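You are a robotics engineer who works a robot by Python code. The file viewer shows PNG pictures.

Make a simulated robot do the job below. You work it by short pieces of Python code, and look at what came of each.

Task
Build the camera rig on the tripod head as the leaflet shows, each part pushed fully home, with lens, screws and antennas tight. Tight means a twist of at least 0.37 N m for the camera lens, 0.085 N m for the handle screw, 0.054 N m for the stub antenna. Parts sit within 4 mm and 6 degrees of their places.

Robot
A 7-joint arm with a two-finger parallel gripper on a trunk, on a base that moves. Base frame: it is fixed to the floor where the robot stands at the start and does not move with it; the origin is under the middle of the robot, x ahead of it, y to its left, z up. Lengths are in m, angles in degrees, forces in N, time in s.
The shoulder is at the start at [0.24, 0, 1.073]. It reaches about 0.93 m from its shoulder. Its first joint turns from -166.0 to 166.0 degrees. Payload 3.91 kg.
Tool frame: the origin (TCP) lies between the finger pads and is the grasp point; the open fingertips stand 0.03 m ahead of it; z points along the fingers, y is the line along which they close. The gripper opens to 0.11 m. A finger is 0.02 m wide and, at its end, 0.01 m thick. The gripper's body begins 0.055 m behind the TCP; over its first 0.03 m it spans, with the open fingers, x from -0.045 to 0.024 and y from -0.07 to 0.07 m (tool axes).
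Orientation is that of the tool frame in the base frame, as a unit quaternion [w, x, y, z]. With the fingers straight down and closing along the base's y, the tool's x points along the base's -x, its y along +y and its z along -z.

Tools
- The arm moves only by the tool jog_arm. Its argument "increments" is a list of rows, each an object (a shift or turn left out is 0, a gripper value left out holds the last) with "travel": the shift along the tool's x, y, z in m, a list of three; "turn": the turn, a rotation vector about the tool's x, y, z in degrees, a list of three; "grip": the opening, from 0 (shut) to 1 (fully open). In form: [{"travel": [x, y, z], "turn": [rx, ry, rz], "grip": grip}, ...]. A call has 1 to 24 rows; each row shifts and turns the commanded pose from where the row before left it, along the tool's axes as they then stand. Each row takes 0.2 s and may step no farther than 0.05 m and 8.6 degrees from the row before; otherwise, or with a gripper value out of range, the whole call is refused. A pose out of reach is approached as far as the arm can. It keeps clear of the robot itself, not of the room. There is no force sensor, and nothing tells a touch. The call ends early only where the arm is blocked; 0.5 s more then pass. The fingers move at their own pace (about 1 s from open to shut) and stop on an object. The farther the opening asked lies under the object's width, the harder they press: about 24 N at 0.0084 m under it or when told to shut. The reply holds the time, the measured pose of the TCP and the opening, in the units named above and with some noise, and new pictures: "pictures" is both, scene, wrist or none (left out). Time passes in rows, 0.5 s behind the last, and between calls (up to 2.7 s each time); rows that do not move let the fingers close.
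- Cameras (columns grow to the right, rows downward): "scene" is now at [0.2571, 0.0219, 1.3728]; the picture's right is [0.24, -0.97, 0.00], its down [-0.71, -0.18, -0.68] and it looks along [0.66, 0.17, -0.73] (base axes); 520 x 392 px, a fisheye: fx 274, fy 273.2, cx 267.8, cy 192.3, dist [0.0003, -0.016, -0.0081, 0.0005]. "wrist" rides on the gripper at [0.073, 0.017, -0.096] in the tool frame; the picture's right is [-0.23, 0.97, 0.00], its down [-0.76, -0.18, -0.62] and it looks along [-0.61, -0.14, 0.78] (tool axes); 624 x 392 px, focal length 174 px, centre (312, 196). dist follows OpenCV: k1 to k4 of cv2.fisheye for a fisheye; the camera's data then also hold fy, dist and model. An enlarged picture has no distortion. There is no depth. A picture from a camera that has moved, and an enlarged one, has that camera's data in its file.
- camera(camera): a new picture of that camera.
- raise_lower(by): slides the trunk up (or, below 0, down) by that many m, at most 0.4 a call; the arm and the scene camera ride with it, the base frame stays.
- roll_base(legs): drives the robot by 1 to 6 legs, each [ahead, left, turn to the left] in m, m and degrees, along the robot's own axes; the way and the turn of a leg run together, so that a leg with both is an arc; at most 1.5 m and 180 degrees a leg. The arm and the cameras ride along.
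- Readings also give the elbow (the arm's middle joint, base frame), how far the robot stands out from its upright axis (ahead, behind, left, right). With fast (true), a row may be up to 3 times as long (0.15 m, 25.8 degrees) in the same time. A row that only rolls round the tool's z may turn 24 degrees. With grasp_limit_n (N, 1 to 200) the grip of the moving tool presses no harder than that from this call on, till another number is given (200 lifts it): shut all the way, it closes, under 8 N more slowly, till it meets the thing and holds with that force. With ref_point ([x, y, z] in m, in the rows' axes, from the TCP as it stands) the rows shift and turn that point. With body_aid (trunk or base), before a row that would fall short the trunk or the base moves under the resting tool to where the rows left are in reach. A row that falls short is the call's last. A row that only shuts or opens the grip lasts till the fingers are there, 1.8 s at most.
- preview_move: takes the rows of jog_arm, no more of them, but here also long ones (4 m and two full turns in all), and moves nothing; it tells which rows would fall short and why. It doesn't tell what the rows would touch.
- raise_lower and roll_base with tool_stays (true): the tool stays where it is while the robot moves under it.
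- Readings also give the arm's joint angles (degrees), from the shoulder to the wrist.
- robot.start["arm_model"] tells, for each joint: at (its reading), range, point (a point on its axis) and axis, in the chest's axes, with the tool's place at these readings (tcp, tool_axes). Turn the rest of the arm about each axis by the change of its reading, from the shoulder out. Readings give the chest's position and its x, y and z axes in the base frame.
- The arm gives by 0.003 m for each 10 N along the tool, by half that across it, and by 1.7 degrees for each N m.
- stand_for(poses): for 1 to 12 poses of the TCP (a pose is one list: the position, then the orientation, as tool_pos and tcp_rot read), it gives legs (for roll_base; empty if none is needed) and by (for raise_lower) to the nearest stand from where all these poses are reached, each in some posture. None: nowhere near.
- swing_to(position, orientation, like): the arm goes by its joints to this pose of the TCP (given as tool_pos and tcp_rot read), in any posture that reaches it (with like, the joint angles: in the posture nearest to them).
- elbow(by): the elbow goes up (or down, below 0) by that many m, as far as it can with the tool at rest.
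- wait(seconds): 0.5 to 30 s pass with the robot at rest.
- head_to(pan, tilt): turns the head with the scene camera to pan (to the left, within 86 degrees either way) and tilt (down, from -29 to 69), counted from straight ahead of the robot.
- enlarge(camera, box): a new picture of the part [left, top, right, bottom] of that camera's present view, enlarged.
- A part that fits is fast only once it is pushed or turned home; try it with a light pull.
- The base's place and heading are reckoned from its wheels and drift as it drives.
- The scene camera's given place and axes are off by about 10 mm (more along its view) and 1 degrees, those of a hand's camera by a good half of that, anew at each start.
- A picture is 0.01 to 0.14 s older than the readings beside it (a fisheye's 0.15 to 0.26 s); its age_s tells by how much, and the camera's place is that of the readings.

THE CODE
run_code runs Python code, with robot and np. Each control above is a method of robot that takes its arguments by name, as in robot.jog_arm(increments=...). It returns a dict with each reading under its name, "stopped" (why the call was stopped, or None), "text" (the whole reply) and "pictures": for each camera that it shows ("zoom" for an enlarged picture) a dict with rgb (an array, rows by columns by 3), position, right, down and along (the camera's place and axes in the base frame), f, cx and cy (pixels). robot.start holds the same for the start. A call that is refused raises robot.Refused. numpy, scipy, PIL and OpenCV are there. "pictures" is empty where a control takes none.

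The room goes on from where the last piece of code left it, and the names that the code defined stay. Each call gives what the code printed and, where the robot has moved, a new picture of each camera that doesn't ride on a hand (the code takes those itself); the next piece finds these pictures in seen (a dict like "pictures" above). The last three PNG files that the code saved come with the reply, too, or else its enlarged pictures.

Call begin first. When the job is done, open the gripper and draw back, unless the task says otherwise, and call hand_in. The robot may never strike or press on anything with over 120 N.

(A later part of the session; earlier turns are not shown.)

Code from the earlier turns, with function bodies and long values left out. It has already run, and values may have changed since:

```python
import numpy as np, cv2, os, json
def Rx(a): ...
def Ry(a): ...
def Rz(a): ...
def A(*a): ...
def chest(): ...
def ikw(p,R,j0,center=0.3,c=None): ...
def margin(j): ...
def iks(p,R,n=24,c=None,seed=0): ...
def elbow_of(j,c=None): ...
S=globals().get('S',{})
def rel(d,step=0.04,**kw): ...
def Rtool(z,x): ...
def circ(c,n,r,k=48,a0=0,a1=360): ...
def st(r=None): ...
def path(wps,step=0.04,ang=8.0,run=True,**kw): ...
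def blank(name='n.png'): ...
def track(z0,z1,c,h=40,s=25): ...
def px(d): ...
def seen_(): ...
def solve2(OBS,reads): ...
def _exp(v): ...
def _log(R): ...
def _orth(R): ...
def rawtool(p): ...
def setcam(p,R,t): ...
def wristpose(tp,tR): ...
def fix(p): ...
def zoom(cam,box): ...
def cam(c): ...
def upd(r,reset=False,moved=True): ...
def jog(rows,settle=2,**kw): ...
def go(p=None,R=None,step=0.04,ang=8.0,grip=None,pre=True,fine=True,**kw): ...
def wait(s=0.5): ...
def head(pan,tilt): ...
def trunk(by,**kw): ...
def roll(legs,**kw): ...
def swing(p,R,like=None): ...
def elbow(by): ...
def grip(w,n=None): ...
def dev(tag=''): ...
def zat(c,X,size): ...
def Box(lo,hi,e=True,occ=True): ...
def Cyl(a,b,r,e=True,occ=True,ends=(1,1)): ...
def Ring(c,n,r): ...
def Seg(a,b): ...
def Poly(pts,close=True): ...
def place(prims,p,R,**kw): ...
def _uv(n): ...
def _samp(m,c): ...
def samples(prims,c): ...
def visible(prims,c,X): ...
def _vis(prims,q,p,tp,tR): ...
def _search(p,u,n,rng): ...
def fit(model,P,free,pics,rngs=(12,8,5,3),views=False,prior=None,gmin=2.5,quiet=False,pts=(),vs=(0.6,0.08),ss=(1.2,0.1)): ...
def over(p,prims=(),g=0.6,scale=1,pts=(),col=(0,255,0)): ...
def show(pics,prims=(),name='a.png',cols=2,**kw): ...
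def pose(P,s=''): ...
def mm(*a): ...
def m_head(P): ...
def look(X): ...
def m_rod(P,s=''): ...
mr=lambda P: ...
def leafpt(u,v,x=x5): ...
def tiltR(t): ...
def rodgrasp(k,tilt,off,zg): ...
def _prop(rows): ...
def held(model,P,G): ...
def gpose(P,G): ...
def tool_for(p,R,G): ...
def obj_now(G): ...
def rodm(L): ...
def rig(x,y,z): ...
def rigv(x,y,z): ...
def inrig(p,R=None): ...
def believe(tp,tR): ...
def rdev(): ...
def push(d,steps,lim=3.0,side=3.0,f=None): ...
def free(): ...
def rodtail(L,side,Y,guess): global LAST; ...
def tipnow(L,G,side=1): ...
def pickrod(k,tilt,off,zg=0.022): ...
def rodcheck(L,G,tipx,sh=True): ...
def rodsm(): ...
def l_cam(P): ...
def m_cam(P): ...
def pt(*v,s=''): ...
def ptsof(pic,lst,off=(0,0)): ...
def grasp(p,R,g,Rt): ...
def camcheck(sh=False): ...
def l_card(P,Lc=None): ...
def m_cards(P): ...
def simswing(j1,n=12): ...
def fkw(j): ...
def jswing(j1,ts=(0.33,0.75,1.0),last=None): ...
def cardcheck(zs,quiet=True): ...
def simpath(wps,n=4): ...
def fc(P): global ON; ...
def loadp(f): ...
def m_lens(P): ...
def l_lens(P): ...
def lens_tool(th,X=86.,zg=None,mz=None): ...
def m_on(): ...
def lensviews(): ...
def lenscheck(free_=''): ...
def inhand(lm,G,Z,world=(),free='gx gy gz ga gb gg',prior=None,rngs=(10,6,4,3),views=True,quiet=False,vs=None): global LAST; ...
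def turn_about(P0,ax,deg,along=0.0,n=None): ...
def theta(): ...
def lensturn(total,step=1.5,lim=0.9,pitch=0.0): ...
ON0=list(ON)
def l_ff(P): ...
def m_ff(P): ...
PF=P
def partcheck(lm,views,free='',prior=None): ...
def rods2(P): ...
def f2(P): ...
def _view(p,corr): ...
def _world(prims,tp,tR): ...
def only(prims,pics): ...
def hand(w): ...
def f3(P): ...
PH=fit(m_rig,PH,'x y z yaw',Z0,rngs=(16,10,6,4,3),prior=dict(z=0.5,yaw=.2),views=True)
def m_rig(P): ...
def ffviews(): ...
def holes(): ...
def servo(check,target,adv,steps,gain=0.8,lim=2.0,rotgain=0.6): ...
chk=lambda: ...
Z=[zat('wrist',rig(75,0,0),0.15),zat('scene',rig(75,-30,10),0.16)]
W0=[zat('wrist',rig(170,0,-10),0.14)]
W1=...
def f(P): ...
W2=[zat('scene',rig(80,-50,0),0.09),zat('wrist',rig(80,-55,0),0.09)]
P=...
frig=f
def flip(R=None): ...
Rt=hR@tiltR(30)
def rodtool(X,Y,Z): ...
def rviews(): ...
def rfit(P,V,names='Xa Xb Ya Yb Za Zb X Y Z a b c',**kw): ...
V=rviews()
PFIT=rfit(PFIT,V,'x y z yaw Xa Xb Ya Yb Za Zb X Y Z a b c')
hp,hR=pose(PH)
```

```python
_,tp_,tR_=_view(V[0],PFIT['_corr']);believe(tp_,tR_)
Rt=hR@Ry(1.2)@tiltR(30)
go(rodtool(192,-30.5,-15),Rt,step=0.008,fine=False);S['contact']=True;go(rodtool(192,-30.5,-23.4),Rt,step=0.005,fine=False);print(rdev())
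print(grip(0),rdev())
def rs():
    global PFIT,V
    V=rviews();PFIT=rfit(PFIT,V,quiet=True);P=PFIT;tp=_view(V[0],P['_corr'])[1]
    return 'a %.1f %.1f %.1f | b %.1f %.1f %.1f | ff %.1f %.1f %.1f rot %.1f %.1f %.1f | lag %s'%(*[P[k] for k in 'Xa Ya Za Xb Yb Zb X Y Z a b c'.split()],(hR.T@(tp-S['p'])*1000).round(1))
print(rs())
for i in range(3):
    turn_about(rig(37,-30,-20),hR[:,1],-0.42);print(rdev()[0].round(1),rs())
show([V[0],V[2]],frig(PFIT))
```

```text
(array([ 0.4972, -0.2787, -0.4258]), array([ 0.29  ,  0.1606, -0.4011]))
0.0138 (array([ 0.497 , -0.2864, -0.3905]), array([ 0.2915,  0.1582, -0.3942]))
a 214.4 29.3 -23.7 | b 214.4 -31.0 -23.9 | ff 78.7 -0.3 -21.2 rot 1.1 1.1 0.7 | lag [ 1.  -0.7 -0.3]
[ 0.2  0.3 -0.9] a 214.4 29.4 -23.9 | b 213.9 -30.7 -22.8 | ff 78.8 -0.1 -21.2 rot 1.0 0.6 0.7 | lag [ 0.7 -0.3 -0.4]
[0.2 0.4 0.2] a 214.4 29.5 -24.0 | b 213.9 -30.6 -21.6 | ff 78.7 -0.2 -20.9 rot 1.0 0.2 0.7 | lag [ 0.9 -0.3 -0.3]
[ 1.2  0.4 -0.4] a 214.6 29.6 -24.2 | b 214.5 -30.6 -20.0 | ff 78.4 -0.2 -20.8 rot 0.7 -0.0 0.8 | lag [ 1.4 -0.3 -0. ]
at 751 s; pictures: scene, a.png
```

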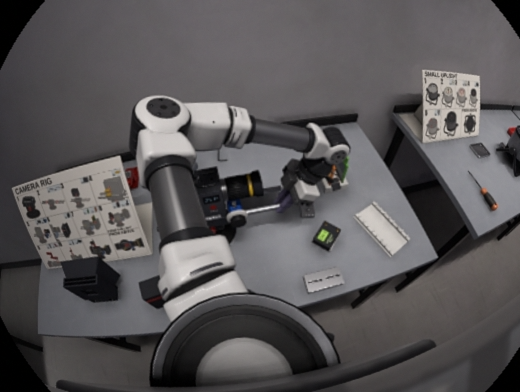

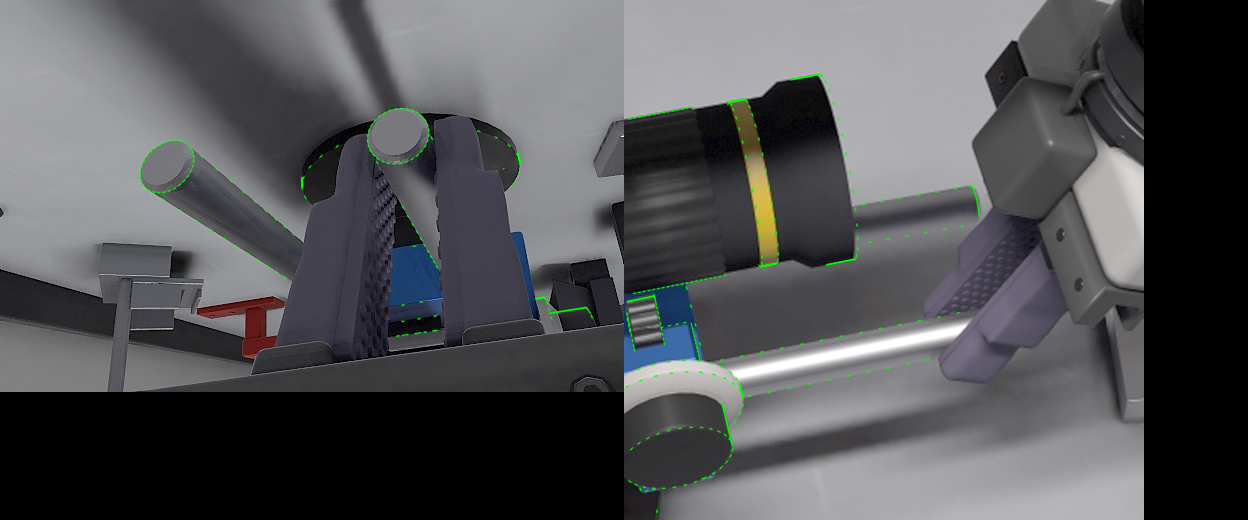

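```python
push([-1,0,0],[1.5,1.5,1.5],lim=9,f=rs)
rel(rigv(3.3,0,0));print(rs())
grip(0.03);print(rs());wait(1);print(rs())
blank()
```

```text
in 1.5 dev [ 3.   0.8 -0.4] rot [ 0.2  -0.17 -0.28] w 0.0138 a 214.6 29.8 -24.1 | b 215.8 -30.0 -19.3 | ff 78.7 0.1 -20.8 rot 0.2 -0.0 0.9 | lag [3.2 0.4 0.1]
  in 3.0 dev [ 3.9  0.7 -0.6] rot [ 0.19 -0.19 -0.27] w 0.0138 a 214.5 29.4 -23.9 | b 215.3 -30.0 -19.3 | ff 78.7 0.2 -20.8 rot 0.2 -0.1 0.9 | lag [4.2 0.3 0.1]
  in 4.5 dev [ 5.4  0.7 -0.7] rot [ 0.21 -0.18 -0.29] w 0.0138 a 214.5 29.5 -24.0 | b 215.2 -30.0 -19.5 | ff 78.7 0.2 -20.9 rot 0.2 -0.0 0.8 | lag [ 5.7  0.4 -0.1]
a 214.4 29.4 -23.9 | b 215.3 -30.1 -19.3 | ff 78.7 0.3 -20.8 rot 0.2 -0.0 0.8 | lag [2.4 0.3 0. ]
a 214.6 29.6 -24.1 | b 215.4 -29.6 -19.8 | ff 78.7 0.3 -21.0 rot 0.2 -0.0 0.9 | lag [ 1.3 -1.3 -0.2]
a 214.6 29.6 -24.1 | b 215.3 -29.6 -19.9 | ff 78.7 0.3 -21.0 rot 0.2 0.0 0.9 | lag [ 1.3 -1.3 -0.2]
at 756 s; pictures: scene, n.png
```

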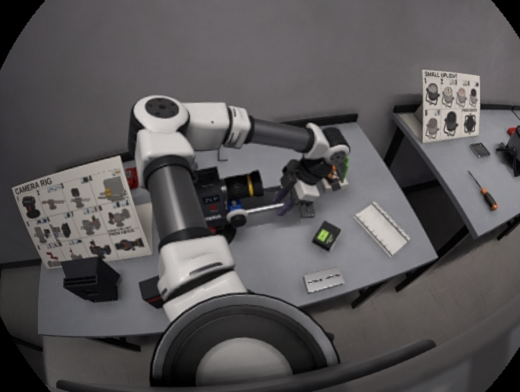

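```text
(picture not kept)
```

```python
free();grip(0.034);rel(rigv(15,0,30),step=0.01)
Rt=hR@Ry(1.2)@tiltR(30)
go(rodtool(200,29.5,10),Rt);go(rodtool(194,29.5,-8),Rt,step=0.008)
V=rviews();PFIT=rfit(PFIT,V);_,tp_,tR_=_view(V[0],PFIT['_corr']);believe(tp_,tR_);S['contact']=True
go(rodtool(192,29.5,-23.5),Rt,step=0.005,fine=False);print(grip(0),rdev());print(rs())
turn_about(rig(37,30,-20),hR[:,1],-1.2);print(rs())
push([-1,0,0],[1.5,1.5,1.5],lim=3.8,f=rs)
blank()
```

```text
fit n 2205 med 0.4 inl 0.89 | Xa=215.01(1.07) Xb=214.58(0.39) Ya=29.74(0.33) Yb=-29.41(0.26) Za=-23.72(0.76) Zb=-20.09(0.35) X=78.80(0.31) Y=-0.08(0.16) Z=-20.85(0.21) a=0.01(0.13) b=-0.07(0.27) c=0.89(0.21)
   ('s', 24, 511) [ 0.03  0.2   1.32 -0.03 -0.    0.  ]
   ('v', 511) [-0.26  0.    0.77  0.04 -0.07 -0.  ]
0.014 (array([-0.3285, -0.1239, -1.4824]), array([-0.2347,  0.2489, -0.2035]))
a 214.9 29.1 -23.7 | b 214.7 -29.7 -19.8 | ff 78.7 -0.2 -20.6 rot 0.1 0.0 0.9 | lag [-0.  -0.4 -1.6]
a 201.3 32.9 -28.8 | b 214.2 -29.5 -20.0 | ff 78.6 -0.2 -20.7 rot 0.8 0.0 1.0 | lag [-1.1  0.3 -1.9]
  in 1.5 dev [ 0.   0.8 -2.7] rot [0.37 0.21 0.14] w 0.014 a 214.0 30.0 -19.7 | b 214.1 -29.4 -20.1 | ff 78.6 -0.1 -20.6 rot 0.6 0.0 1.0 | lag [ 0.5  0.3 -1.9]
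  in 3.0 dev [ 1.5  0.7 -2.6] rot [0.46 0.11 0.11] w 0.0141 a 214.0 30.0 -19.7 | b 214.1 -29.4 -20.1 | ff 78.6 -0.1 -20.6 rot 0.6 0.0 1.0 | lag [ 1.9  0.2 -1.8]
  in 4.5 dev [ 3.9  0.1 -1.9] rot [ 0.42 -0.19 -0.17] w 0.0141 a 214.7 29.8 -19.3 | b 214.6 -29.7 -19.9 | ff 78.7 -0.1 -20.4 rot 0.7 -0.0 1.0 | lag [ 4.  -0.  -1.4]
  stop: lag
at 767 s; pictures: scene, n.png
```

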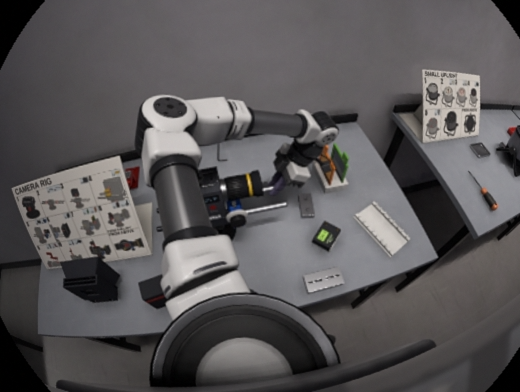

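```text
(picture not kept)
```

```python
rel(rigv(3.8,0,-0.2));grip(0.032);print(rs());free();rel(rigv(15,0,30),step=0.01);go(rodtool(225,0,40),Rt);print(rs())
show([V[0],V[2]],frig(PFIT))
```

```text
a 214.4 30.2 -19.8 | b 214.1 -29.5 -20.1 | ff 78.7 -0.1 -20.5 rot 0.7 -0.1 1.0 | lag [-1.7 -1.3 -0.6]
a 214.3 29.9 -19.3 | b 214.5 -29.8 -19.4 | ff 78.8 -0.2 -20.4 rot 0.6 -0.2 1.0 | lag [ 0.4 -0.5 -0.2]
at 772 s; pictures: scene, a.png
```

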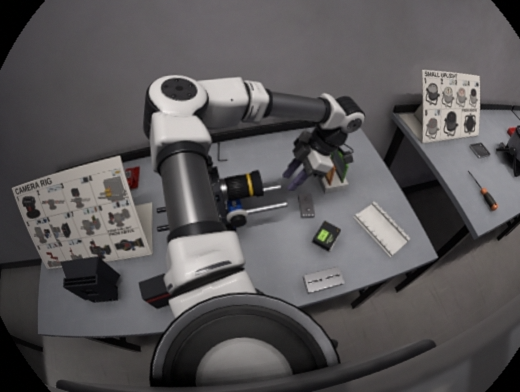

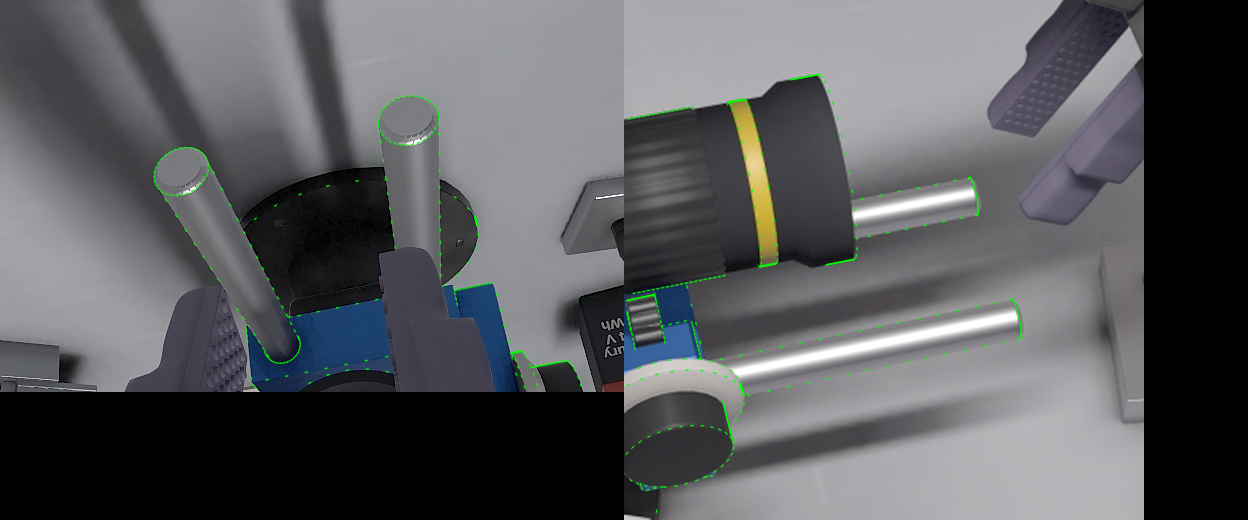

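```python
grip(0)
Rp=hR@Rtool([-0.66,0.34,-0.66],[0,-1,0])
C8=np.array([[x,y,0.03] for x in(-.01,.01) for y in(-.01,.01)])
Cr=(hR.T@Rp@C8.T).T*1000;print(Cr.round(1))
k=Cr[:,0].argmin();want=A(92,-54,-10)   # leading corner meets the upright here
def ptool(gap): return rig(*(want-Cr[k]+A(gap,0,0)))
print((want-Cr[k]+Cr).round(1))
wps=[(ptool(25)+rigv(20,-30,80),Rp),(ptool(25),Rp)];simpath(wps,1);path(wps,step=0.03);go(ptool(12),Rp,step=0.007);st()
def rviews(): return [zat('wrist',rig(90,-45,0),0.11),zat('wrist',rig(80,0,10),0.25),zat('scene',rig(150,0,-10),0.2),zat('scene',rig(30,0,10),0.26)]
print(rs());show([V[0],V[2]],frig(PFIT))
```

```text
[[-10.4  19.7 -24.6]
 [-24.6  19.7 -10.4]
 [-15.3   0.9 -29.4]
 [-29.4   0.9 -15.3]]
[[111.  -35.2 -19.3]
 [ 96.8 -35.2  -5.2]
 [106.1 -54.  -24.1]
 [ 92.  -54.  -10. ]]
[-18. 112. 113. 129.  92. 107.  78.] 0.0 [0.73 0.32 1.28]
[-17. 105. 124. 123. 103. 101.  79.] 0.0 [0.74 0.33 1.23]
t 778.4 p [0.7701 0.1907 0.8742] z [ 0.299  0.684 -0.665] y [-0.037  0.705  0.708] w 0.0 j [-19 107 124 125 103 100  80] elb [0.74 0.34 1.23] 
a 214.3 29.9 -19.3 | b 214.5 -29.1 -20.0 | ff 78.9 -0.1 -20.4 rot 0.7 0.1 0.8 | lag [ 1.1 -0.3  0.6]
at 778 s; pictures: scene, a.png
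```

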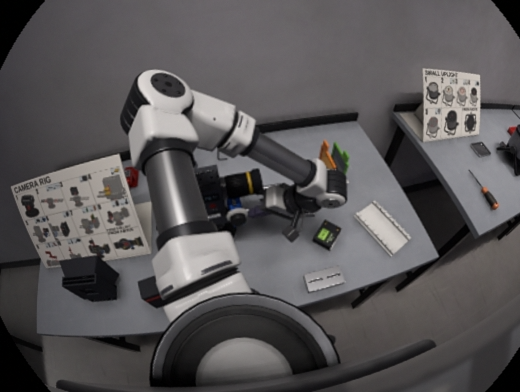

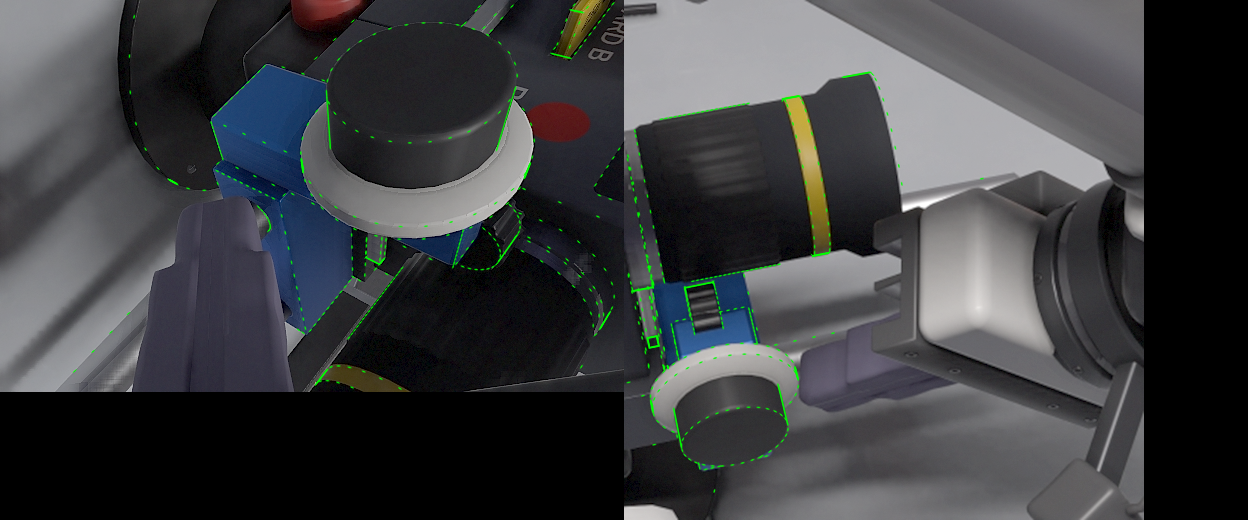

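```python
rel(rigv(0,-5,0));print(rs())
want=A(92,-58,-10)
_,tp_,tR_=_view(V[0],PFIT['_corr']);believe(tp_,tR_);S['contact']=True
go(ptool(4),Rp,step=0.004,fine=False);print(rs())
push([-1,0,0],[2,2,1.5,1.5,1.5,1.5,1.5,1.5],lim=4.6,f=rs)
show([V[0]],frig(PFIT))
```

```text
a 214.9 32.0 -21.7 | b 214.5 -27.9 -20.7 | ff 78.8 -0.2 -20.3 rot 0.7 0.1 0.8 | lag [ 1.6  0.9 -0.1]
a 215.6 33.7 -24.0 | b 214.5 -27.7 -20.7 | ff 79.0 -0.2 -20.3 rot 0.7 0.0 0.7 | lag [-1.4 -0.3 -0.4]
  in 2.0 dev [-1.7 -0.1 -0.6] rot [ 0.14 -0.15 -0.06] w 0.0 a 215.9 34.5 -25.3 | b 214.4 -25.6 -22.2 | ff 79.0 -0.3 -20.3 rot 0.7 0.1 0.6 | lag [-0.9 -0.  -0.3]
  in 4.0 dev [-1.5  0.7 -0.8] rot [ 0.13 -0.1  -0.05] w 0.0 a 215.6 35.0 -25.8 | b 214.4 -26.0 -22.0 | ff 78.0 0.1 -20.4 rot 0.5 0.1 -0.2 | lag [-0.7  0.3 -0.2]
  in 5.5 dev [-0.3  0.8 -0.8] rot [ 0.12 -0.15 -0.09] w 0.0 a 215.3 35.0 -25.8 | b 214.4 -27.1 -21.1 | ff 78.1 0.2 -20.4 rot 0.5 0.1 -0.3 | lag [ 0.5  0.5 -0.1]
  in 7.0 dev [ 0.2 -0.3  0.6] rot [ 0.19 -0.31 -0.22] w 0.0 a 215.7 35.2 -26.1 | b 214.4 -27.1 -20.9 | ff 78.8 -0.0 -20.4 rot 0.5 -0.1 -1.0 | lag [ 1.5 -0.1  0. ]
  in 8.5 dev [ 1.1 -0.   0. ] rot [ 0.13 -0.4  -0.31] w 0.0 a 215.7 35.5 -26.5 | b 214.4 -26.9 -21.3 | ff 79.1 -0.1 -20.3 rot 0.5 -0.2 -1.4 | lag [ 2.6 -0.2  0.1]
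  in 10.0 dev [ 2.5  0.2 -0.3] rot [ 0.11 -0.51 -0.35] w 0.0 a 215.2 35.5 -26.5 | b 214.4 -26.5 -21.5 | ff 79.1 -0.1 -20.4 rot 0.4 -0.4 -1.4 | lag [ 3.9 -0.1  0.2]
  in 11.5 dev [3.6 0.3 1. ] rot [ 0.14 -0.64 -0.46] w 0.0 a 215.2 35.5 -26.5 | b 214.4 -26.2 -21.8 | ff 79.2 -0.1 -20.1 rot 0.3 -1.7 -1.3 | lag [ 5.1 -0.1  1.1]
  in 13.0 dev [ 5.6 -0.1  0.8] rot [ 0.1  -0.88 -0.57] w 0.0 a 215.2 35.4 -26.6 | b 214.4 -26.5 -21.6 | ff 78.4 0.1 -20.6 rot 0.1 -0.1 -0.7 | lag [ 7.1 -0.2  1.6]
  stop: lag
at 786 s; pictures: scene, a.png
```

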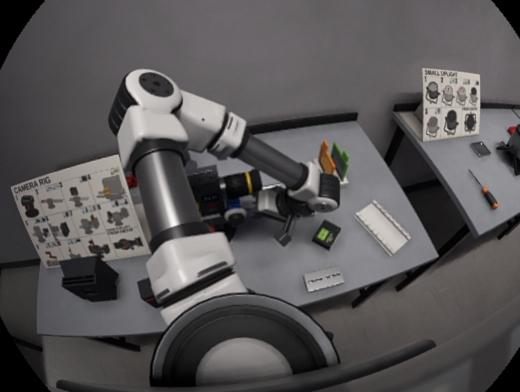

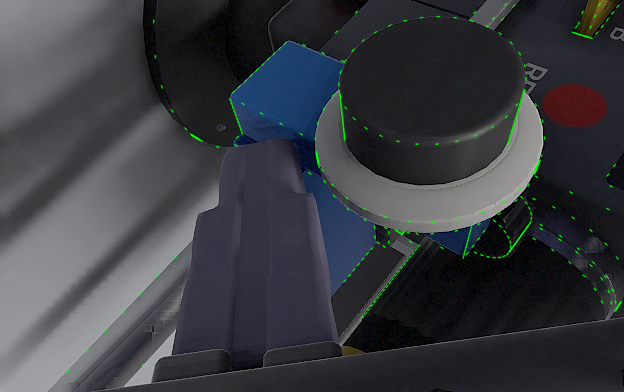

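```python
rel(rigv(12,0,0),step=0.004);free();rel(rigv(15,-10,10),step=0.01);rel(rigv(20,-20,70))
grip(0.1);go(rig(230,-10,70),hR@tiltR(20));st()
def rviews(): return [zat('wrist',rig(190,0,-20),0.11),zat('wrist',rig(80,-15,0),0.13),zat('wrist',rig(80,0,10),0.25),zat('scene',rig(150,0,-10),0.2),zat('scene',rig(30,0,10),0.26)]
PN=dict(PFIT,Xa=215,Xb=215,Ya=30,Yb=-30,Za=-20,Zb=-20,X=78,Y=0,Z=-20.2,a=0,b=0,c=0)
V=rviews();PFIT=rfit(PN,V);show([V[0],V[1],V[3]],frig(PFIT))
```

```text
t 794.5 p [0.8199 0.0967 0.9388] z [-0.018  0.342 -0.94 ] y [-0.998 -0.055 -0.001] w 0.1004 j [-23 108 106 108  79  90   7] elb [0.73 0.35 1.25] 
fit n 2965 med 0.4 inl 0.86 | Xa=214.28(0.42) Xb=214.52(0.37) Ya=30.20(0.31) Yb=-29.32(0.20) Za=-19.62(0.57) Zb=-19.74(0.50) X=77.61(0.25) Y=0.48(0.12) Z=-20.78(0.19) a=0.37(0.12) b=0.13(0.22) c=0.23(0.17)
   ('s', 24, 538) [-0.19 -0.55  1.73 -0.02  0.01  0.06]
   ('v', 538) [-0.71 -0.24 -0.03  0.02  0.04  0.04]
at 795 s; pictures: scene, a.png
```

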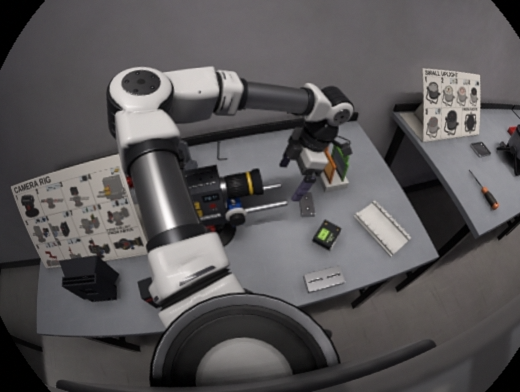

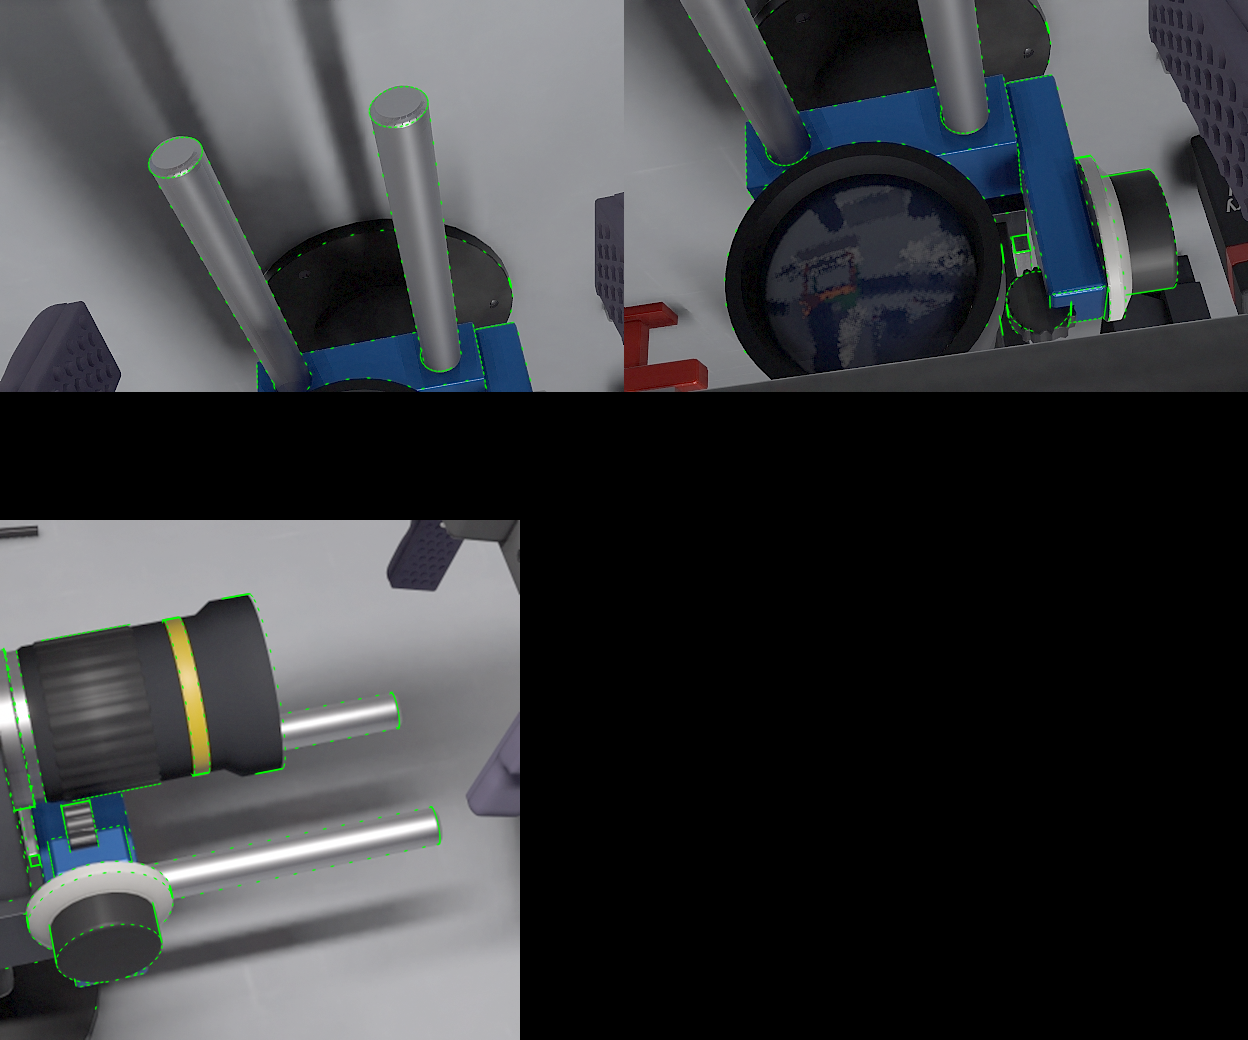

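```python
Rk=hR@Rtool([0,0.25,-1],[0,-1,0])
kc=rig(77.8,-77.5,23.4)
grip(0.055);path([(kc-Rk[:,2]*0.10,Rk)]);go(kc-Rk[:,2]*0.05,Rk,step=0.015);st()
def rviews(): return [zat('wrist',rig(78,-55,0),0.11),zat('wrist',rig(60,-30,10),0.22),zat('scene',rig(100,-20,0),0.2)]
def ffs():
    global V,PFIT
    V=rviews();PFIT=rfit(PFIT,V,'X Y Z a b c',quiet=True);return 'ff %.2f %.2f %.2f rot %.2f %.2f %.2f'%tuple(PFIT[k] for k in 'X Y Z a b c'.split())
print(ffs());_,tp_,tR_=_view(V[0],PFIT['_corr']);believe(tp_,tR_)
go(kc-Rk[:,2]*0.024+rigv(0,-2,0),Rk,step=0.008,fine=False);S['contact']=True;print(ffs())
print(grip(0,2.0));wait(1);print(S['w'],ffs())
for i in range(3): rel([0,0,0.0012]);print(S['w'],rdev()[0].round(1),ffs())
print(grip(0.055,200),ffs());show([V[0]],frig(PFIT))
```

```text
t 801.0 p [0.7319 0.2444 0.9413] z [ 0.242  0.015 -0.97 ] y [-0.06   0.998  0.001] w 0.0547 j [-70 103  95 145 101  74  99] elb [0.55 0.57 1.22] 
ff 77.53 0.18 -20.80 rot 0.11 0.29 0.09
ff 77.35 0.23 -20.48 rot 0.23 0.27 0.20
0.0376
0.0376 ff 77.51 0.25 -20.52 rot 0.13 0.29 -0.02
0.0376 [-0.3  0.4 -1.9] ff 77.56 0.38 -20.46 rot -0.40 0.26 0.05
0.0376 [-1.3 -0.5 -1.9] ff 77.57 0.35 -20.37 rot -0.83 0.34 0.06
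0.0376 [ 0.1  0.4 -1.9] ff 77.74 0.24 -20.33 rot -0.95 0.26 0.32
0.0548 ff 77.55 0.18 -20.64 rot 0.09 0.31 -0.11
at 809 s; pictures: scene, a.png
```

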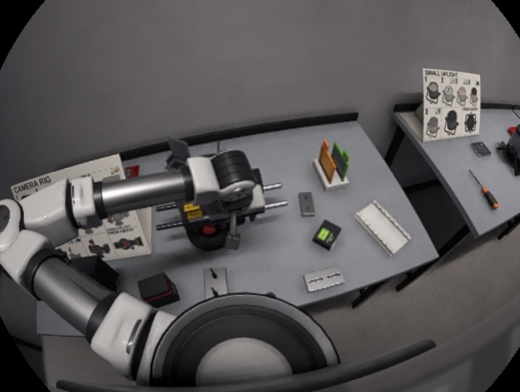

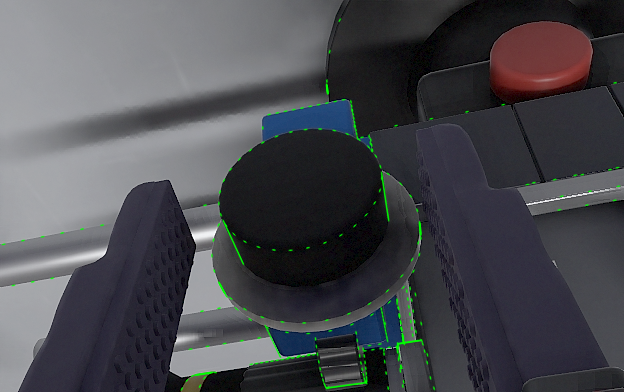

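```python
lib12=r'''
def _bs(lo,hi,d=0.004):
    g=[np.linspace(a,b,max(2,int(np.ceil((b-a)/d))+1)) for a,b in zip(lo,hi)];X=np.stack(np.meshgrid(*g,indexing='ij'),-1).reshape(-1,3)
    return X[((np.abs(X-lo)<1e-9)|(np.abs(X-hi)<1e-9)).any(1)]
def _cs(a,b,r,d=0.008):
    a,b=np.array(a,float),np.array(b,float);L=np.linalg.norm(b-a)
    return np.vstack([circ(a+(b-a)*t,b-a,r,24) for t in np.linspace(0,1,int(L/d)+2)]+[circ(e,b-a,r*k,16) for e in(a,b) for k in(.3,.65)])
def handpts(w):
    f=[]
    for s in(1,-1):
        for (t,z0,z1) in[(.0105,.004,.03),(.0165,-.055,.004)]:
            y=sorted([s*w/2,s*(w/2+t)]);f.append(_bs(A(-.0105,y[0],z0),A(.0105,y[1],z1),0.003))
    return dict(finger=np.vstack(f),body=np.vstack([_bs(A(-.024,-.07,-.108),A(.024,.07,-.055)),_bs(A(-.045,-.025,-.115),A(-.02,.025,-.065))]),
      cam=np.vstack([_cs([.072,.017,-.094],[.097,.023,-.126],.024),_cs([.03,.007,-.135],[.085,.02,-.115],.012)]),wrist=np.vstack([_cs([0,0,-.108],[0,0,-.14],.042),_cs([0,0,-.14],[0,0,-.26],.055)]))
def sdist(m,X):
    Y=(X-m['p'])@m['R']
    if m['t']=='box':
        q=np.abs(Y-(m['lo']+m['hi'])/2)-np.abs(m['hi']-m['lo'])/2
    else:
        ax=m['b']-m['a'];H=np.linalg.norm(ax);n=ax/max(H,1e-9);z=(Y-m['a'])@n;q=np.stack([np.linalg.norm(Y-m['a']-z[:,None]*n,axis=1)-m['r'],np.abs(z-H/2)-H/2],1)
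    return np.linalg.norm(np.maximum(q,0),axis=1)+np.minimum(q.max(1),0)
def clear(p,R,w,world,extra=None):
    """least distance in mm of each part of the hand from each named group of world"""
    H=handpts(w);H.update(extra or {});out={}
    for k,X in H.items():
        X=p+X@R.T
        for n,ms in world.items():
            d=min(sdist(m,X).min() for m in ms if m['t'] in('box','cyl'))*1000
            if d<25: out[k+'/'+n]=round(float(d),1)
    return out
def inr(ms): return place(ms,*pose(PH))
def TABLE(): return [Box([.54,-.35,.7],[1.25,1.0,.7495])]
'''
open('lib12.py','w').write(lib12); exec(lib12)
FFM=place(l_ff(PF),mm(77.8,0,-20.3),np.eye(3))
def rodsR(): return sum([place(rodm(L),mm(X,Y,-20.1),np.eye(3)) for X,L,Y in[(115,200,30),(115,200,-30),(-75,120,30),(-75,120,-30)]],[])
Wd=dict(rods=inr(rodsR()),cam=inr(ON0),ffrest=inr(FFM[5:]),head=m_head(PH))
free();rel(-Rk[:,2]*0.07,step=0.02)
res=[]
for yaw in(30,40,50,60):
  for sl in(20,30,40):
    for Yc in(-8,-16):
        z=A(-np.sin(np.radians(yaw))*np.cos(np.radians(sl)),np.cos(np.radians(yaw))*np.cos(np.radians(sl)),-np.sin(np.radians(sl)))
        R=Rtool(z,[0,0,1]);Cr=(R@C8.T).T*1000;lead=Cr[np.argsort(Cr[:,0])[:2]];k=lead[lead[:,2].argmin()]
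        ok=None
        p=A(95.6,Yc,-15)-k;top=lead[:,2].max()-k[2]-15
        c=clear(rig(*p),hR@R,0,Wd);j=iks(rig(*p),hR@R,n=5)
        print(yaw,sl,Yc,'lead',(lead-k+A(95.6,Yc,-15)).round(0).tolist(),c)
```

```text
30 20 -8 lead [[92.0, -2.0, 4.0], [96.0, -8.0, -15.0]] {'finger/rods': 5.2, 'finger/cam': 10.7, 'finger/ffrest': 13.4, 'body/rods': 16.4, 'body/cam': 18.3, 'body/ffrest': 8.6}
30 20 -16 lead [[92.0, -10.0, 4.0], [96.0, -16.0, -15.0]] {'finger/rods': 2.1, 'finger/cam': 13.9, 'finger/ffrest': 9.4, 'body/rods': 21.1, 'body/ffrest': 15.1}
30 30 -8 lead [[91.0, 1.0, 2.0], [96.0, -8.0, -15.0]] {'finger/rods': 8.4, 'finger/cam': 5.1, 'finger/ffrest': 13.4, 'body/cam': 6.7, 'body/ffrest': 5.4}
30 30 -16 lead [[91.0, -7.0, 2.0], [96.0, -16.0, -15.0]] {'finger/rods': 4.0, 'finger/cam': 8.9, 'finger/ffrest': 9.4, 'body/cam': 13.5, 'body/ffrest': 11.2}
30 40 -8 lead [[89.0, 3.0, 0.0], [96.0, -8.0, -15.0]] {'finger/rods': 10.9, 'finger/cam': -2.8, 'finger/ffrest': 13.4, 'body/cam': -2.3, 'body/ffrest': 3.7}
30 40 -16 lead [[89.0, -5.0, 0.0], [96.0, -16.0, -15.0]] {'finger/rods': 5.4, 'finger/cam': 2.6, 'finger/ffrest': 9.4, 'body/cam': 2.6, 'body/ffrest': 9.0}
40 20 -8 lead [[91.0, -3.0, 4.0], [96.0, -8.0, -15.0]] {'finger/rods': 6.0, 'finger/cam': 5.0, 'finger/ffrest': 20.3, 'body/rods': 13.6, 'body/cam': 12.5, 'body/ffrest': 15.9}
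40 20 -16 lead [[91.0, -11.0, 4.0], [96.0, -16.0, -15.0]] {'finger/rods': 2.6, 'finger/cam': 9.7, 'finger/ffrest': 15.2, 'body/rods': 13.6, 'body/cam': 18.7, 'body/ffrest': 21.7}
40 30 -8 lead [[89.0, -0.0, 2.0], [96.0, -8.0, -15.0]] {'finger/rods': 9.2, 'finger/cam': -1.9, 'finger/ffrest': 20.3, 'body/cam': 0.9, 'body/ffrest': 12.3}
40 30 -16 lead [[89.0, -8.0, 2.0], [96.0, -16.0, -15.0]] {'finger/rods': 4.4, 'finger/cam': 3.4, 'finger/ffrest': 15.2, 'body/cam': 7.1, 'body/ffrest': 17.6}
40 40 -8 lead [[87.0, 2.0, 0.0], [96.0, -8.0, -15.0]] {'finger/rods': 11.6, 'finger/cam': -7.4, 'finger/ffrest': 20.3, 'body/cam': -4.8, 'body/ffrest': 10.2}
40 40 -16 lead [[87.0, -6.0, 0.0], [96.0, -16.0, -15.0]] {'finger/rods': 5.7, 'finger/cam': -1.7, 'finger/ffrest': 15.2, 'body/cam': -2.1, 'body/ffrest': 14.9}
50 20 -8 lead [[90.0, -4.0, 4.0], [96.0, -8.0, -15.0]] {'finger/rods': 6.1, 'finger/cam': 0.5, 'finger/ffrest': 24.4, 'body/rods': 9.5, 'body/cam': 8.7, 'body/ffrest': 24.8}
50 20 -16 lead [[90.0, -12.0, 4.0], [96.0, -16.0, -15.0]] {'finger/rods': 3.2, 'finger/cam': 4.6, 'finger/ffrest': 18.4, 'body/rods': 13.6, 'body/cam': 13.6}
50 30 -8 lead [[88.0, -2.0, 2.0], [96.0, -8.0, -15.0]] {'finger/rods': 10.4, 'finger/cam': -4.6, 'finger/ffrest': 24.4, 'body/rods': 19.6, 'body/cam': -1.3, 'body/ffrest': 20.6}
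50 30 -16 lead [[88.0, -10.0, 2.0], [96.0, -16.0, -15.0]] {'finger/rods': 5.0, 'finger/cam': -2.6, 'finger/ffrest': 18.2, 'body/rods': 24.8, 'body/cam': 1.9}
50 40 -8 lead [[86.0, 0.0, 0.0], [96.0, -8.0, -15.0]] {'finger/rods': 12.4, 'finger/cam': -9.8, 'finger/ffrest': 24.4, 'body/cam': -5.0, 'body/ffrest': 17.9}
50 40 -16 lead [[86.0, -8.0, 0.0], [96.0, -16.0, -15.0]] {'finger/rods': 6.1, 'finger/cam': -6.7, 'finger/ffrest': 18.2, 'body/cam': -4.4, 'body/ffrest': 21.8}
60 20 -8 lead [[90.0, -5.0, 4.0], [96.0, -8.0, -15.0]] {'finger/rods': 6.7, 'finger/cam': -2.9, 'body/rods': -2.5, 'body/cam': 6.3}
60 20 -16 lead [[90.0, -13.0, 4.0], [96.0, -16.0, -15.0]] {'finger/rods': 4.2, 'finger/cam': -0.3, 'finger/ffrest': 21.6, 'body/rods': 0.4, 'body/cam': 10.4}
60 30 -8 lead [[87.0, -3.0, 2.0], [96.0, -8.0, -15.0]] {'finger/rods': 10.9, 'finger/cam': -4.9, 'body/rods': 14.9, 'body/cam': -3.1}
60 30 -16 lead [[87.0, -11.0, 2.0], [96.0, -16.0, -15.0]] {'finger/rods': 5.8, 'finger/cam': -4.9, 'finger/ffrest': 20.6, 'body/rods': 15.5, 'body/cam': -0.5}
60 40 -8 lead [[96.0, -8.0, -15.0], [106.0, 9.0, -15.0]] {'finger/rods': -1.3, 'finger/cam': -3.8, 'body/rods': 16.6, 'body/cam': -3.7}
60 40 -16 lead [[96.0, -16.0, -15.0], [106.0, 1.0, -15.0]] {'finger/rods': -6.8, 'finger/cam': -1.8, 'finger/ffrest': 22.3, 'body/rods': 18.5, 'body/cam': -0.9}
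at 811 s; pictures: scene
```

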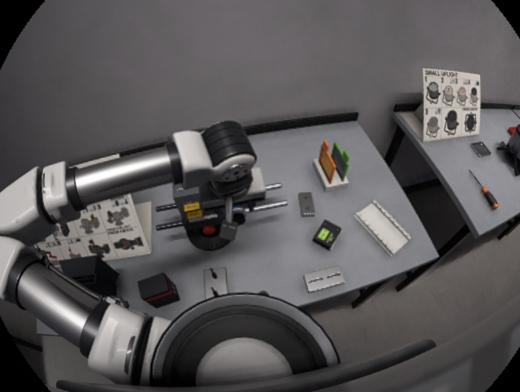

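```python
yaw,sl=32,27
z=A(-np.sin(np.radians(yaw))*np.cos(np.radians(sl)),np.cos(np.radians(yaw))*np.cos(np.radians(sl)),-np.sin(np.radians(sl)))
x=np.cross(z,[1,0,0]);x*=np.sign(x[2]);R=Rtool(z,x+A(0.03,0,0));Cr=(R@C8.T).T*1000;lead=Cr[np.argsort(Cr[:,0])[:2]];k=lead[lead[:,2].argmin()]
pp=A(95.6,-11,-19)-k;print((Cr+pp).round(0));Rp=hR@R
for d in[(0,0),(8,0),(8,20),(8,50),(8,90)]: print(d,clear(rig(*(pp+A(d[0],0,0)-z*d[1])),Rp,0,Wd))
for bx,by in[(0,0),(-0.08,-0.1),(-0.05,-0.2)]:
    c_=(chest()[0]+A(bx,by,0),np.eye(3));print(bx,by)
    for j in iks(rig(*pp),Rp,n=14,c=c_):
        if j[2]>0 and j[1]>50: print('  ',j.round(0),round(margin(j)),elbow_of(j,c_).round(2))
```

```text
[[ 96. -11. -19.]
 [113.  -3. -24.]
 [ 96.  -0.  -2.]
 [114.   7.  -7.]]
(0, 0) {'finger/rods': 2.0, 'finger/cam': 14.2, 'finger/ffrest': 15.2, 'body/rods': 14.2, 'body/cam': 16.8, 'body/ffrest': 7.8}
(8, 0) {'finger/rods': 2.0, 'finger/cam': 13.9, 'finger/ffrest': 21.9, 'body/rods': 14.2, 'body/cam': 19.6, 'body/ffrest': 11.6}
(8, 20) {'finger/rods': 2.2, 'finger/cam': 13.9, 'finger/ffrest': 23.5}
(8, 50) {'finger/rods': 13.6, 'finger/cam': 14.4}
(8, 90) {}
0 0
   [ -22.  102.  132.  134.  -39. -109.   42.] 6 [0.74 0.37 1.19]
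-0.08 -0.1
   [ -60.   72.  114.  127.   -1. -102.   93.] 13 [0.51 0.43 1.02]
-0.05 -0.2
   [-84.  66. 115. 132.   7. -88. 107.] 15 [0.41 0.37 0.99]
at 811 s; pictures: none, as the robot has not moved
```

```python
pp=A(95.6,-8.5,-17.5)-k
go(A(0.70,0.17,1.05));grip(0);roll([[-0.085,-0.1,0]]);go(A(0.64,0.12,1.05));st()
P1=rig(*(pp+A(8,0,0)-z*110))+A(0,0,0.05)
j1,e=ikw(P1,Rp,[-60,85,114,135,-1,-100,93],center=0.0);print(P1,j1.round(0),e);simswing(j1,6)
```

```text
None []
base [0.07, 0.1572, -0.3]
t 818.2 p [0.6396 0.1204 1.0498] z [ 0.239  0.014 -0.971] y [-0.056  0.998  0.001] w 0.0002 j [-68 105  73 142  82  86  99] elb [0.48 0.46 1.25] 
[0.7223 0.1423 0.9709] [ -43.  101.  111.  143.  -36. -115.   64.] 1.5665509537490776e-05
0.0 tip [0.65 0.12 0.99] cam [0.53 0.13 1.12] wrist [0.59 0.12 1.25] elb [0.48 0.46 1.25]
0.2 tip [ 0.57 -0.07  1.01] cam [0.5  0.03 1.14] wrist [0.6  0.1  1.21] elb [0.5  0.45 1.24]
0.4 tip [ 0.61 -0.18  1.11] cam [ 0.53 -0.04  1.21] wrist [0.6  0.08 1.17] elb [0.53 0.43 1.23]
0.6 tip [ 0.75 -0.16  1.12] cam [ 0.63 -0.05  1.22] wrist [0.6  0.06 1.14] elb [0.55 0.41 1.22]
0.8 tip [ 0.83 -0.01  1.01] cam [0.71 0.   1.15] wrist [0.59 0.05 1.1 ] elb [0.58 0.39 1.21]
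1.0 tip [0.77 0.17 0.94] cam [0.71 0.08 1.09] wrist [0.57 0.04 1.06] elb [0.6  0.37 1.2 ]
at 818 s; pictures: scene
```

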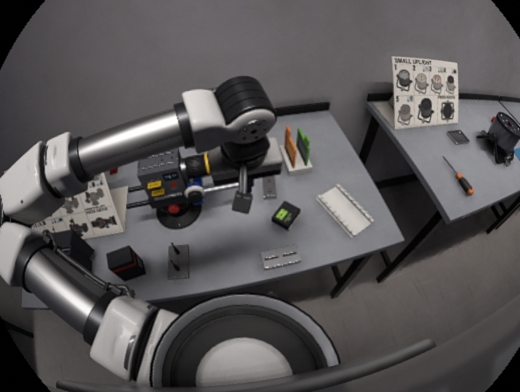

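```python
P1=rig(*(pp+A(8,0,0)-z*95))+A(0,0,0.02)
for bx,by in[(-0.05,-0.05),(-0.05,-0.12),(-0.1,-0.05),(-0.1,-0.12)]:
    c_=(chest()[0]+A(bx,by,0),np.eye(3))
    j,e=ikw(P1,Rp,[-65,80,114,135,-1,-95,93],center=0.0,c=c_);j2,e2=ikw(rig(*pp),Rp,j,center=0.0,c=c_);print(bx,by,j.round(0),j2.round(0),elbow_of(j,c_).round(2),round(e+e2,4))
```

```text
-0.05 -0.05 [ -59.   78.  106.  134.   -9. -108.   94.] [-61.  76. 111. 118.  -6. -91.  94.] [0.47 0.39 1.06] 0.0
-0.05 -0.12 [-70.  82. 108. 134. -10. -97.  95.] [-70.  80. 113. 117.  -6. -81.  95.] [0.41 0.36 1.08] 0.0
-0.1 -0.05 [ -55.   78.  103.  125.  -11. -103.   96.] [-56.  76. 108. 109.  -8. -86.  97.] [0.44 0.37 1.06] 0.0
-0.1 -0.12 [-66.  82. 106. 126. -12. -93.  97.] [-64.  79. 109. 108.  -8. -78.  97.] [0.39 0.34 1.09] 0.0
at 818 s; pictures: none, as the robot has not moved
```

```python
roll([[-0.06,-0.10,0]]);go(A(0.62,0.05,1.05));st()
j1,e=ikw(P1,Rp,[-66,82,106,130,-10,-97,95],center=0.0);print(j1.round(0),e);simswing(j1,6)
jswing(j1,ts=(0.25,0.55,0.8,1.0),last=(P1,Rp))
look(rig(100,0,0))
def rviews(): return [zat('wrist',rig(85,-35,0),0.11),zat('wrist',rig(60,-20,20),0.22),zat('scene',rig(80,-20,0),0.24)]
V=rviews();PFIT=rfit(PFIT,V,'x y z yaw X Y Z a b c');PH.update({k_:PFIT[k_] for k_ in('x','y','z','yaw')});hp,hR=pose(PH);Rp=hR@R
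show(V[1:],frig(PFIT))
```

```text
None []
base [0.014, 0.0572, -0.6]
t 822.5 p [0.62   0.0496 1.05  ] z [ 0.239  0.014 -0.971] y [-0.051  0.999  0.002] w 0.0002 j [-70 103  75 136  84  86 108] elb [0.41 0.37 1.24] 
[ -67.   81.  108.  133.  -10. -100.   95.] 1.664086925818778e-06
0.0 tip [0.64 0.05 0.99] cam [0.51 0.06 1.12] wrist [0.57 0.05 1.25] elb [0.41 0.37 1.24]
0.2 tip [ 0.61 -0.12  1.01] cam [ 0.5  -0.02  1.12] wrist [0.59 0.05 1.21] elb [0.41 0.37 1.2 ]
0.4 tip [ 0.66 -0.19  1.11] cam [ 0.54 -0.07  1.17] wrist [0.59 0.06 1.16] elb [0.42 0.37 1.17]
0.6 tip [ 0.79 -0.12  1.15] cam [ 0.62 -0.06  1.2 ] wrist [0.6  0.06 1.12] elb [0.42 0.37 1.14]
0.8 tip [0.86 0.03 1.05] cam [0.71 0.01 1.15] wrist [0.59 0.05 1.07] elb [0.43 0.37 1.11]
1.0 tip [0.78 0.18 0.91] cam [0.72 0.08 1.05] wrist [0.58 0.04 1.03] elb [0.43 0.37 1.08]
t 824.7 p [ 0.6088 -0.1049  1.071 ] z [ 0.098 -0.783 -0.614] y [-0.248  0.579 -0.777] w 0.0002 j [-69  96  83 135  62  41 104] elb [0.41 0.37 1.19] 
t 827.0 p [ 0.7202 -0.105   1.149 ] z [ 0.602 -0.793  0.089] y [-0.565 -0.502 -0.654] w 0.0002 j [-68  91  93 134  32 -16 100] elb [0.42 0.37 1.15] 
t 829.2 p [0.7965 0.0352 1.0569] z [ 0.994 -0.083 -0.074] y [-0.096 -0.977 -0.191] w 0.0002 j [-68  84 102 133  10 -62  98] elb [0.42 0.37 1.11] 
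t 831.2 p [0.7331 0.1498 0.9328] z [ 0.729  0.514 -0.452] y [ 0.436 -0.858 -0.271] w 0.0002 j [-67  81 110 132  -9 -99  94] elb [0.43 0.37 1.09] 
fit n 3193 med 0.43 inl 0.87 | x=817.33(0.53) y=328.09(0.52) z=869.15(0.38) yaw=-86.79(0.07) X=78.15(0.24) Y=0.22(0.20) Z=-20.54(0.25) a=0.33(0.17) b=-0.07(0.21) c=0.06(0.19)
   ('s', 27, 558) [ 0.   -0.29  1.03  0.01  0.02 -0.03]
   ('v', 558) [-0.18 -0.38 -0.29 -0.03 -0.06  0.04]
at 833 s; pictures: scene, a.png
```

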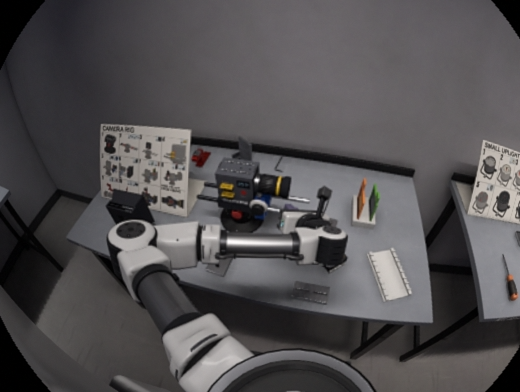

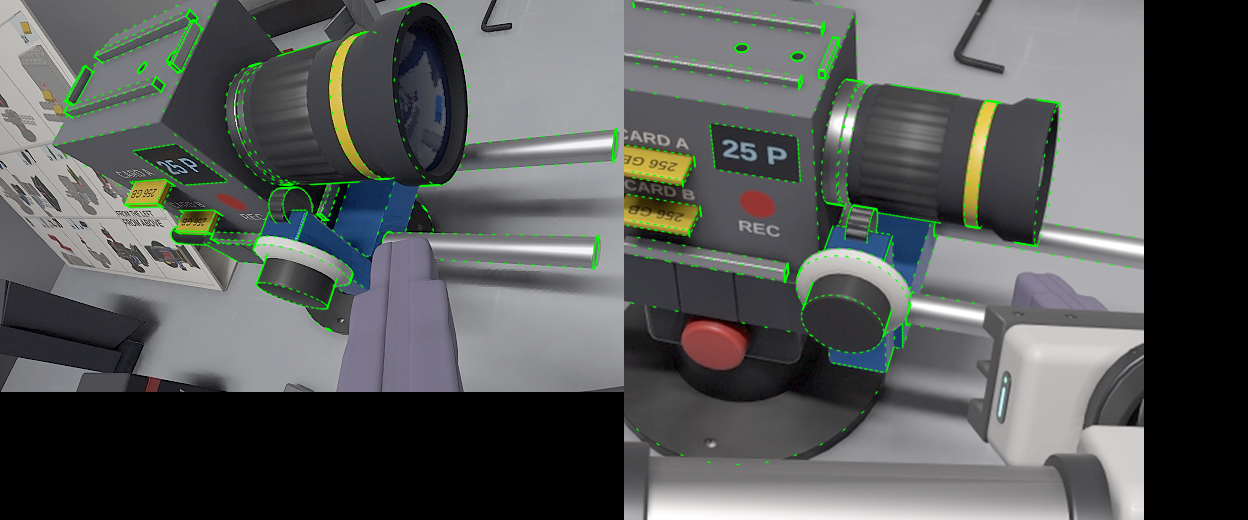

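```python
go(rig(*(pp+A(7,0,0)-z*55)),Rp,step=0.015);print(ffs());_,tp_,tR_=_view(V[0],PFIT['_corr']);believe(tp_,tR_)
go(rig(*(pp+A(6,0,1)-z*15)),Rp,step=0.01,fine=False);print(ffs());_,tp_,tR_=_view(V[0],PFIT['_corr']);believe(tp_,tR_);S['contact']=True
go(rig(*(pp+A(5,0,0.5))),Rp,step=0.005,fine=False);print(rdev(),ffs())
push([-1,0,0],[3,2,1.5,1.5,1.5,1.5,1.5],lim=4.6,f=ffs)
show([V[0]],frig(PFIT))
```

```text
ff 78.13 0.23 -20.68 rot 0.39 -0.10 0.15
ff 78.17 0.42 -20.80 rot 0.34 -0.19 0.12
(array([0.6293, 2.6053, 0.614 ]), array([ 0.3113, -0.1727,  0.0996])) ff 78.00 0.59 -21.07 rot 0.49 -0.15 -0.06
  in 3.0 dev [1.4 1.1 0.1] rot [ 0.27 -0.28  0.04] w 0.0002 ff 78.06 0.60 -20.98 rot 0.46 -0.17 -0.10
  in 5.0 dev [-0.2  2.2 -0.2] rot [ 0.34 -0.32  0.03] w 0.0002 ff 78.06 0.68 -20.92 rot 0.49 -0.21 -0.10
  in 6.5 dev [0.6 0.8 0.4] rot [ 0.37 -0.27  0.06] w 0.0002 ff 78.21 0.74 -20.97 rot 0.45 -0.20 -0.24
  in 8.0 dev [1.6 0.6 0.6] rot [ 0.12 -0.01 -0.37] w 0.0002 ff 78.06 0.79 -20.97 rot 0.28 -0.25 -0.17
  in 9.5 dev [2.9 0.5 0.6] rot [ 0.11 -0.07 -0.49] w 0.0002 ff 78.06 0.81 -20.92 rot 0.25 -0.25 -0.11
  in 11.0 dev [ 3.8  0.4 -0.3] rot [ 0.22 -0.31 -0.64] w 0.0002 ff 78.23 0.90 -20.89 rot 0.28 -0.34 -0.16
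  in 12.5 dev [ 6.1  1.7 -0.2] rot [ 0.28 -0.31 -0.89] w 0.0002 ff 77.79 0.93 -21.05 rot 0.47 -0.26 0.01
  stop: lag
at 843 s; pictures: scene, a.png
```

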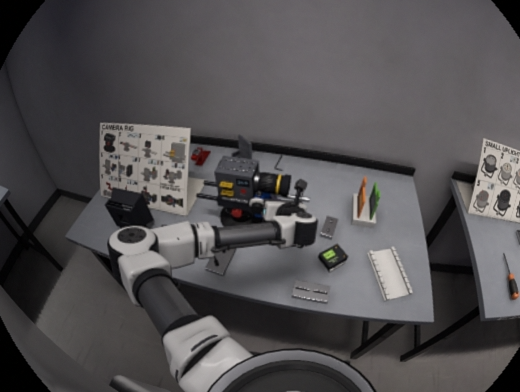

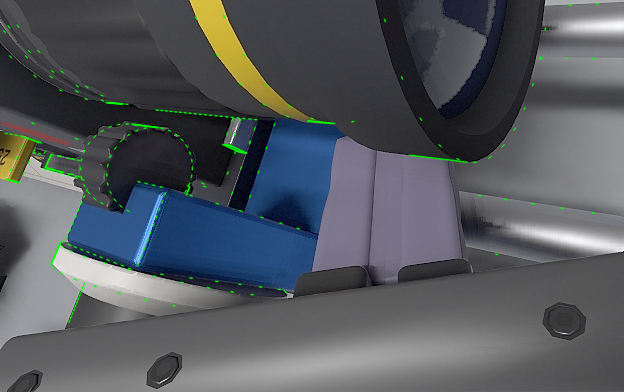

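```python
rel(rigv(11,0,0),step=0.004);free();rel(hR@(-z)*0.09,step=0.015)
Rk=hR@Rtool([0,1,-0.45],[0,0,1]);kc=rig(77.8,-77,23.4)
grip(0.055);path([(kc-Rk[:,2]*0.09,Rk)],step=0.03);go(kc-Rk[:,2]*0.05,Rk,step=0.015);st()
def rviews(): return [zat('wrist',rig(78,-55,20),0.10),zat('wrist',rig(60,-30,20),0.22),zat('scene',rig(100,-20,0),0.2)]
print(ffs());_,tp_,tR_=_view(V[0],PFIT['_corr']);believe(tp_,tR_)
tgt=kc-Rk[:,2]*0.027+rigv(0,-2,0);print(clear(tgt,Rk,0.055,dict(disc=inr(FFM[5:7]),cam=inr(ON0))))
go(tgt,Rk,step=0.008,fine=False);S['contact']=True;print(ffs())
print(grip(0,2.0));wait(1);print(S['w'],ffs())
for i in range(3): rel([0,0,0.001]);print(S['w'],rdev()[0].round(1),ffs())
print(grip(0.055,200),ffs());show([V[0]],frig(PFIT))
```

```text
t 850.2 p [0.6993 0.2435 0.9131] z [ 0.91   0.051 -0.41 ] y [ 0.056 -0.998 -0.   ] w 0.0545 j [-100   88  117  134    3  -39   92] elb [0.23 0.41 1.12] 
ff 77.88 0.29 -20.87 rot 0.19 0.04 0.08
{'finger/disc': 6.6}
ff 77.97 0.21 -20.63 rot 0.25 -0.01 0.13
0.0371
0.0368 ff 78.24 0.08 -20.46 rot 0.30 0.07 -0.34
0.0368 [ 0.   0.3 -1. ] ff 78.28 0.03 -20.26 rot 0.04 0.07 -0.38
0.0368 [-1.1  0.4 -0.9] ff 78.39 -0.31 -19.97 rot -0.43 0.03 -0.30
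0.0368 [-1.5  0.1 -1.5] ff 78.24 -0.47 -19.96 rot -0.46 -0.11 -0.41
0.055 ff 78.43 -0.48 -19.76 rot 0.79 0.10 -0.21
at 859 s; pictures: scene, a.png
```

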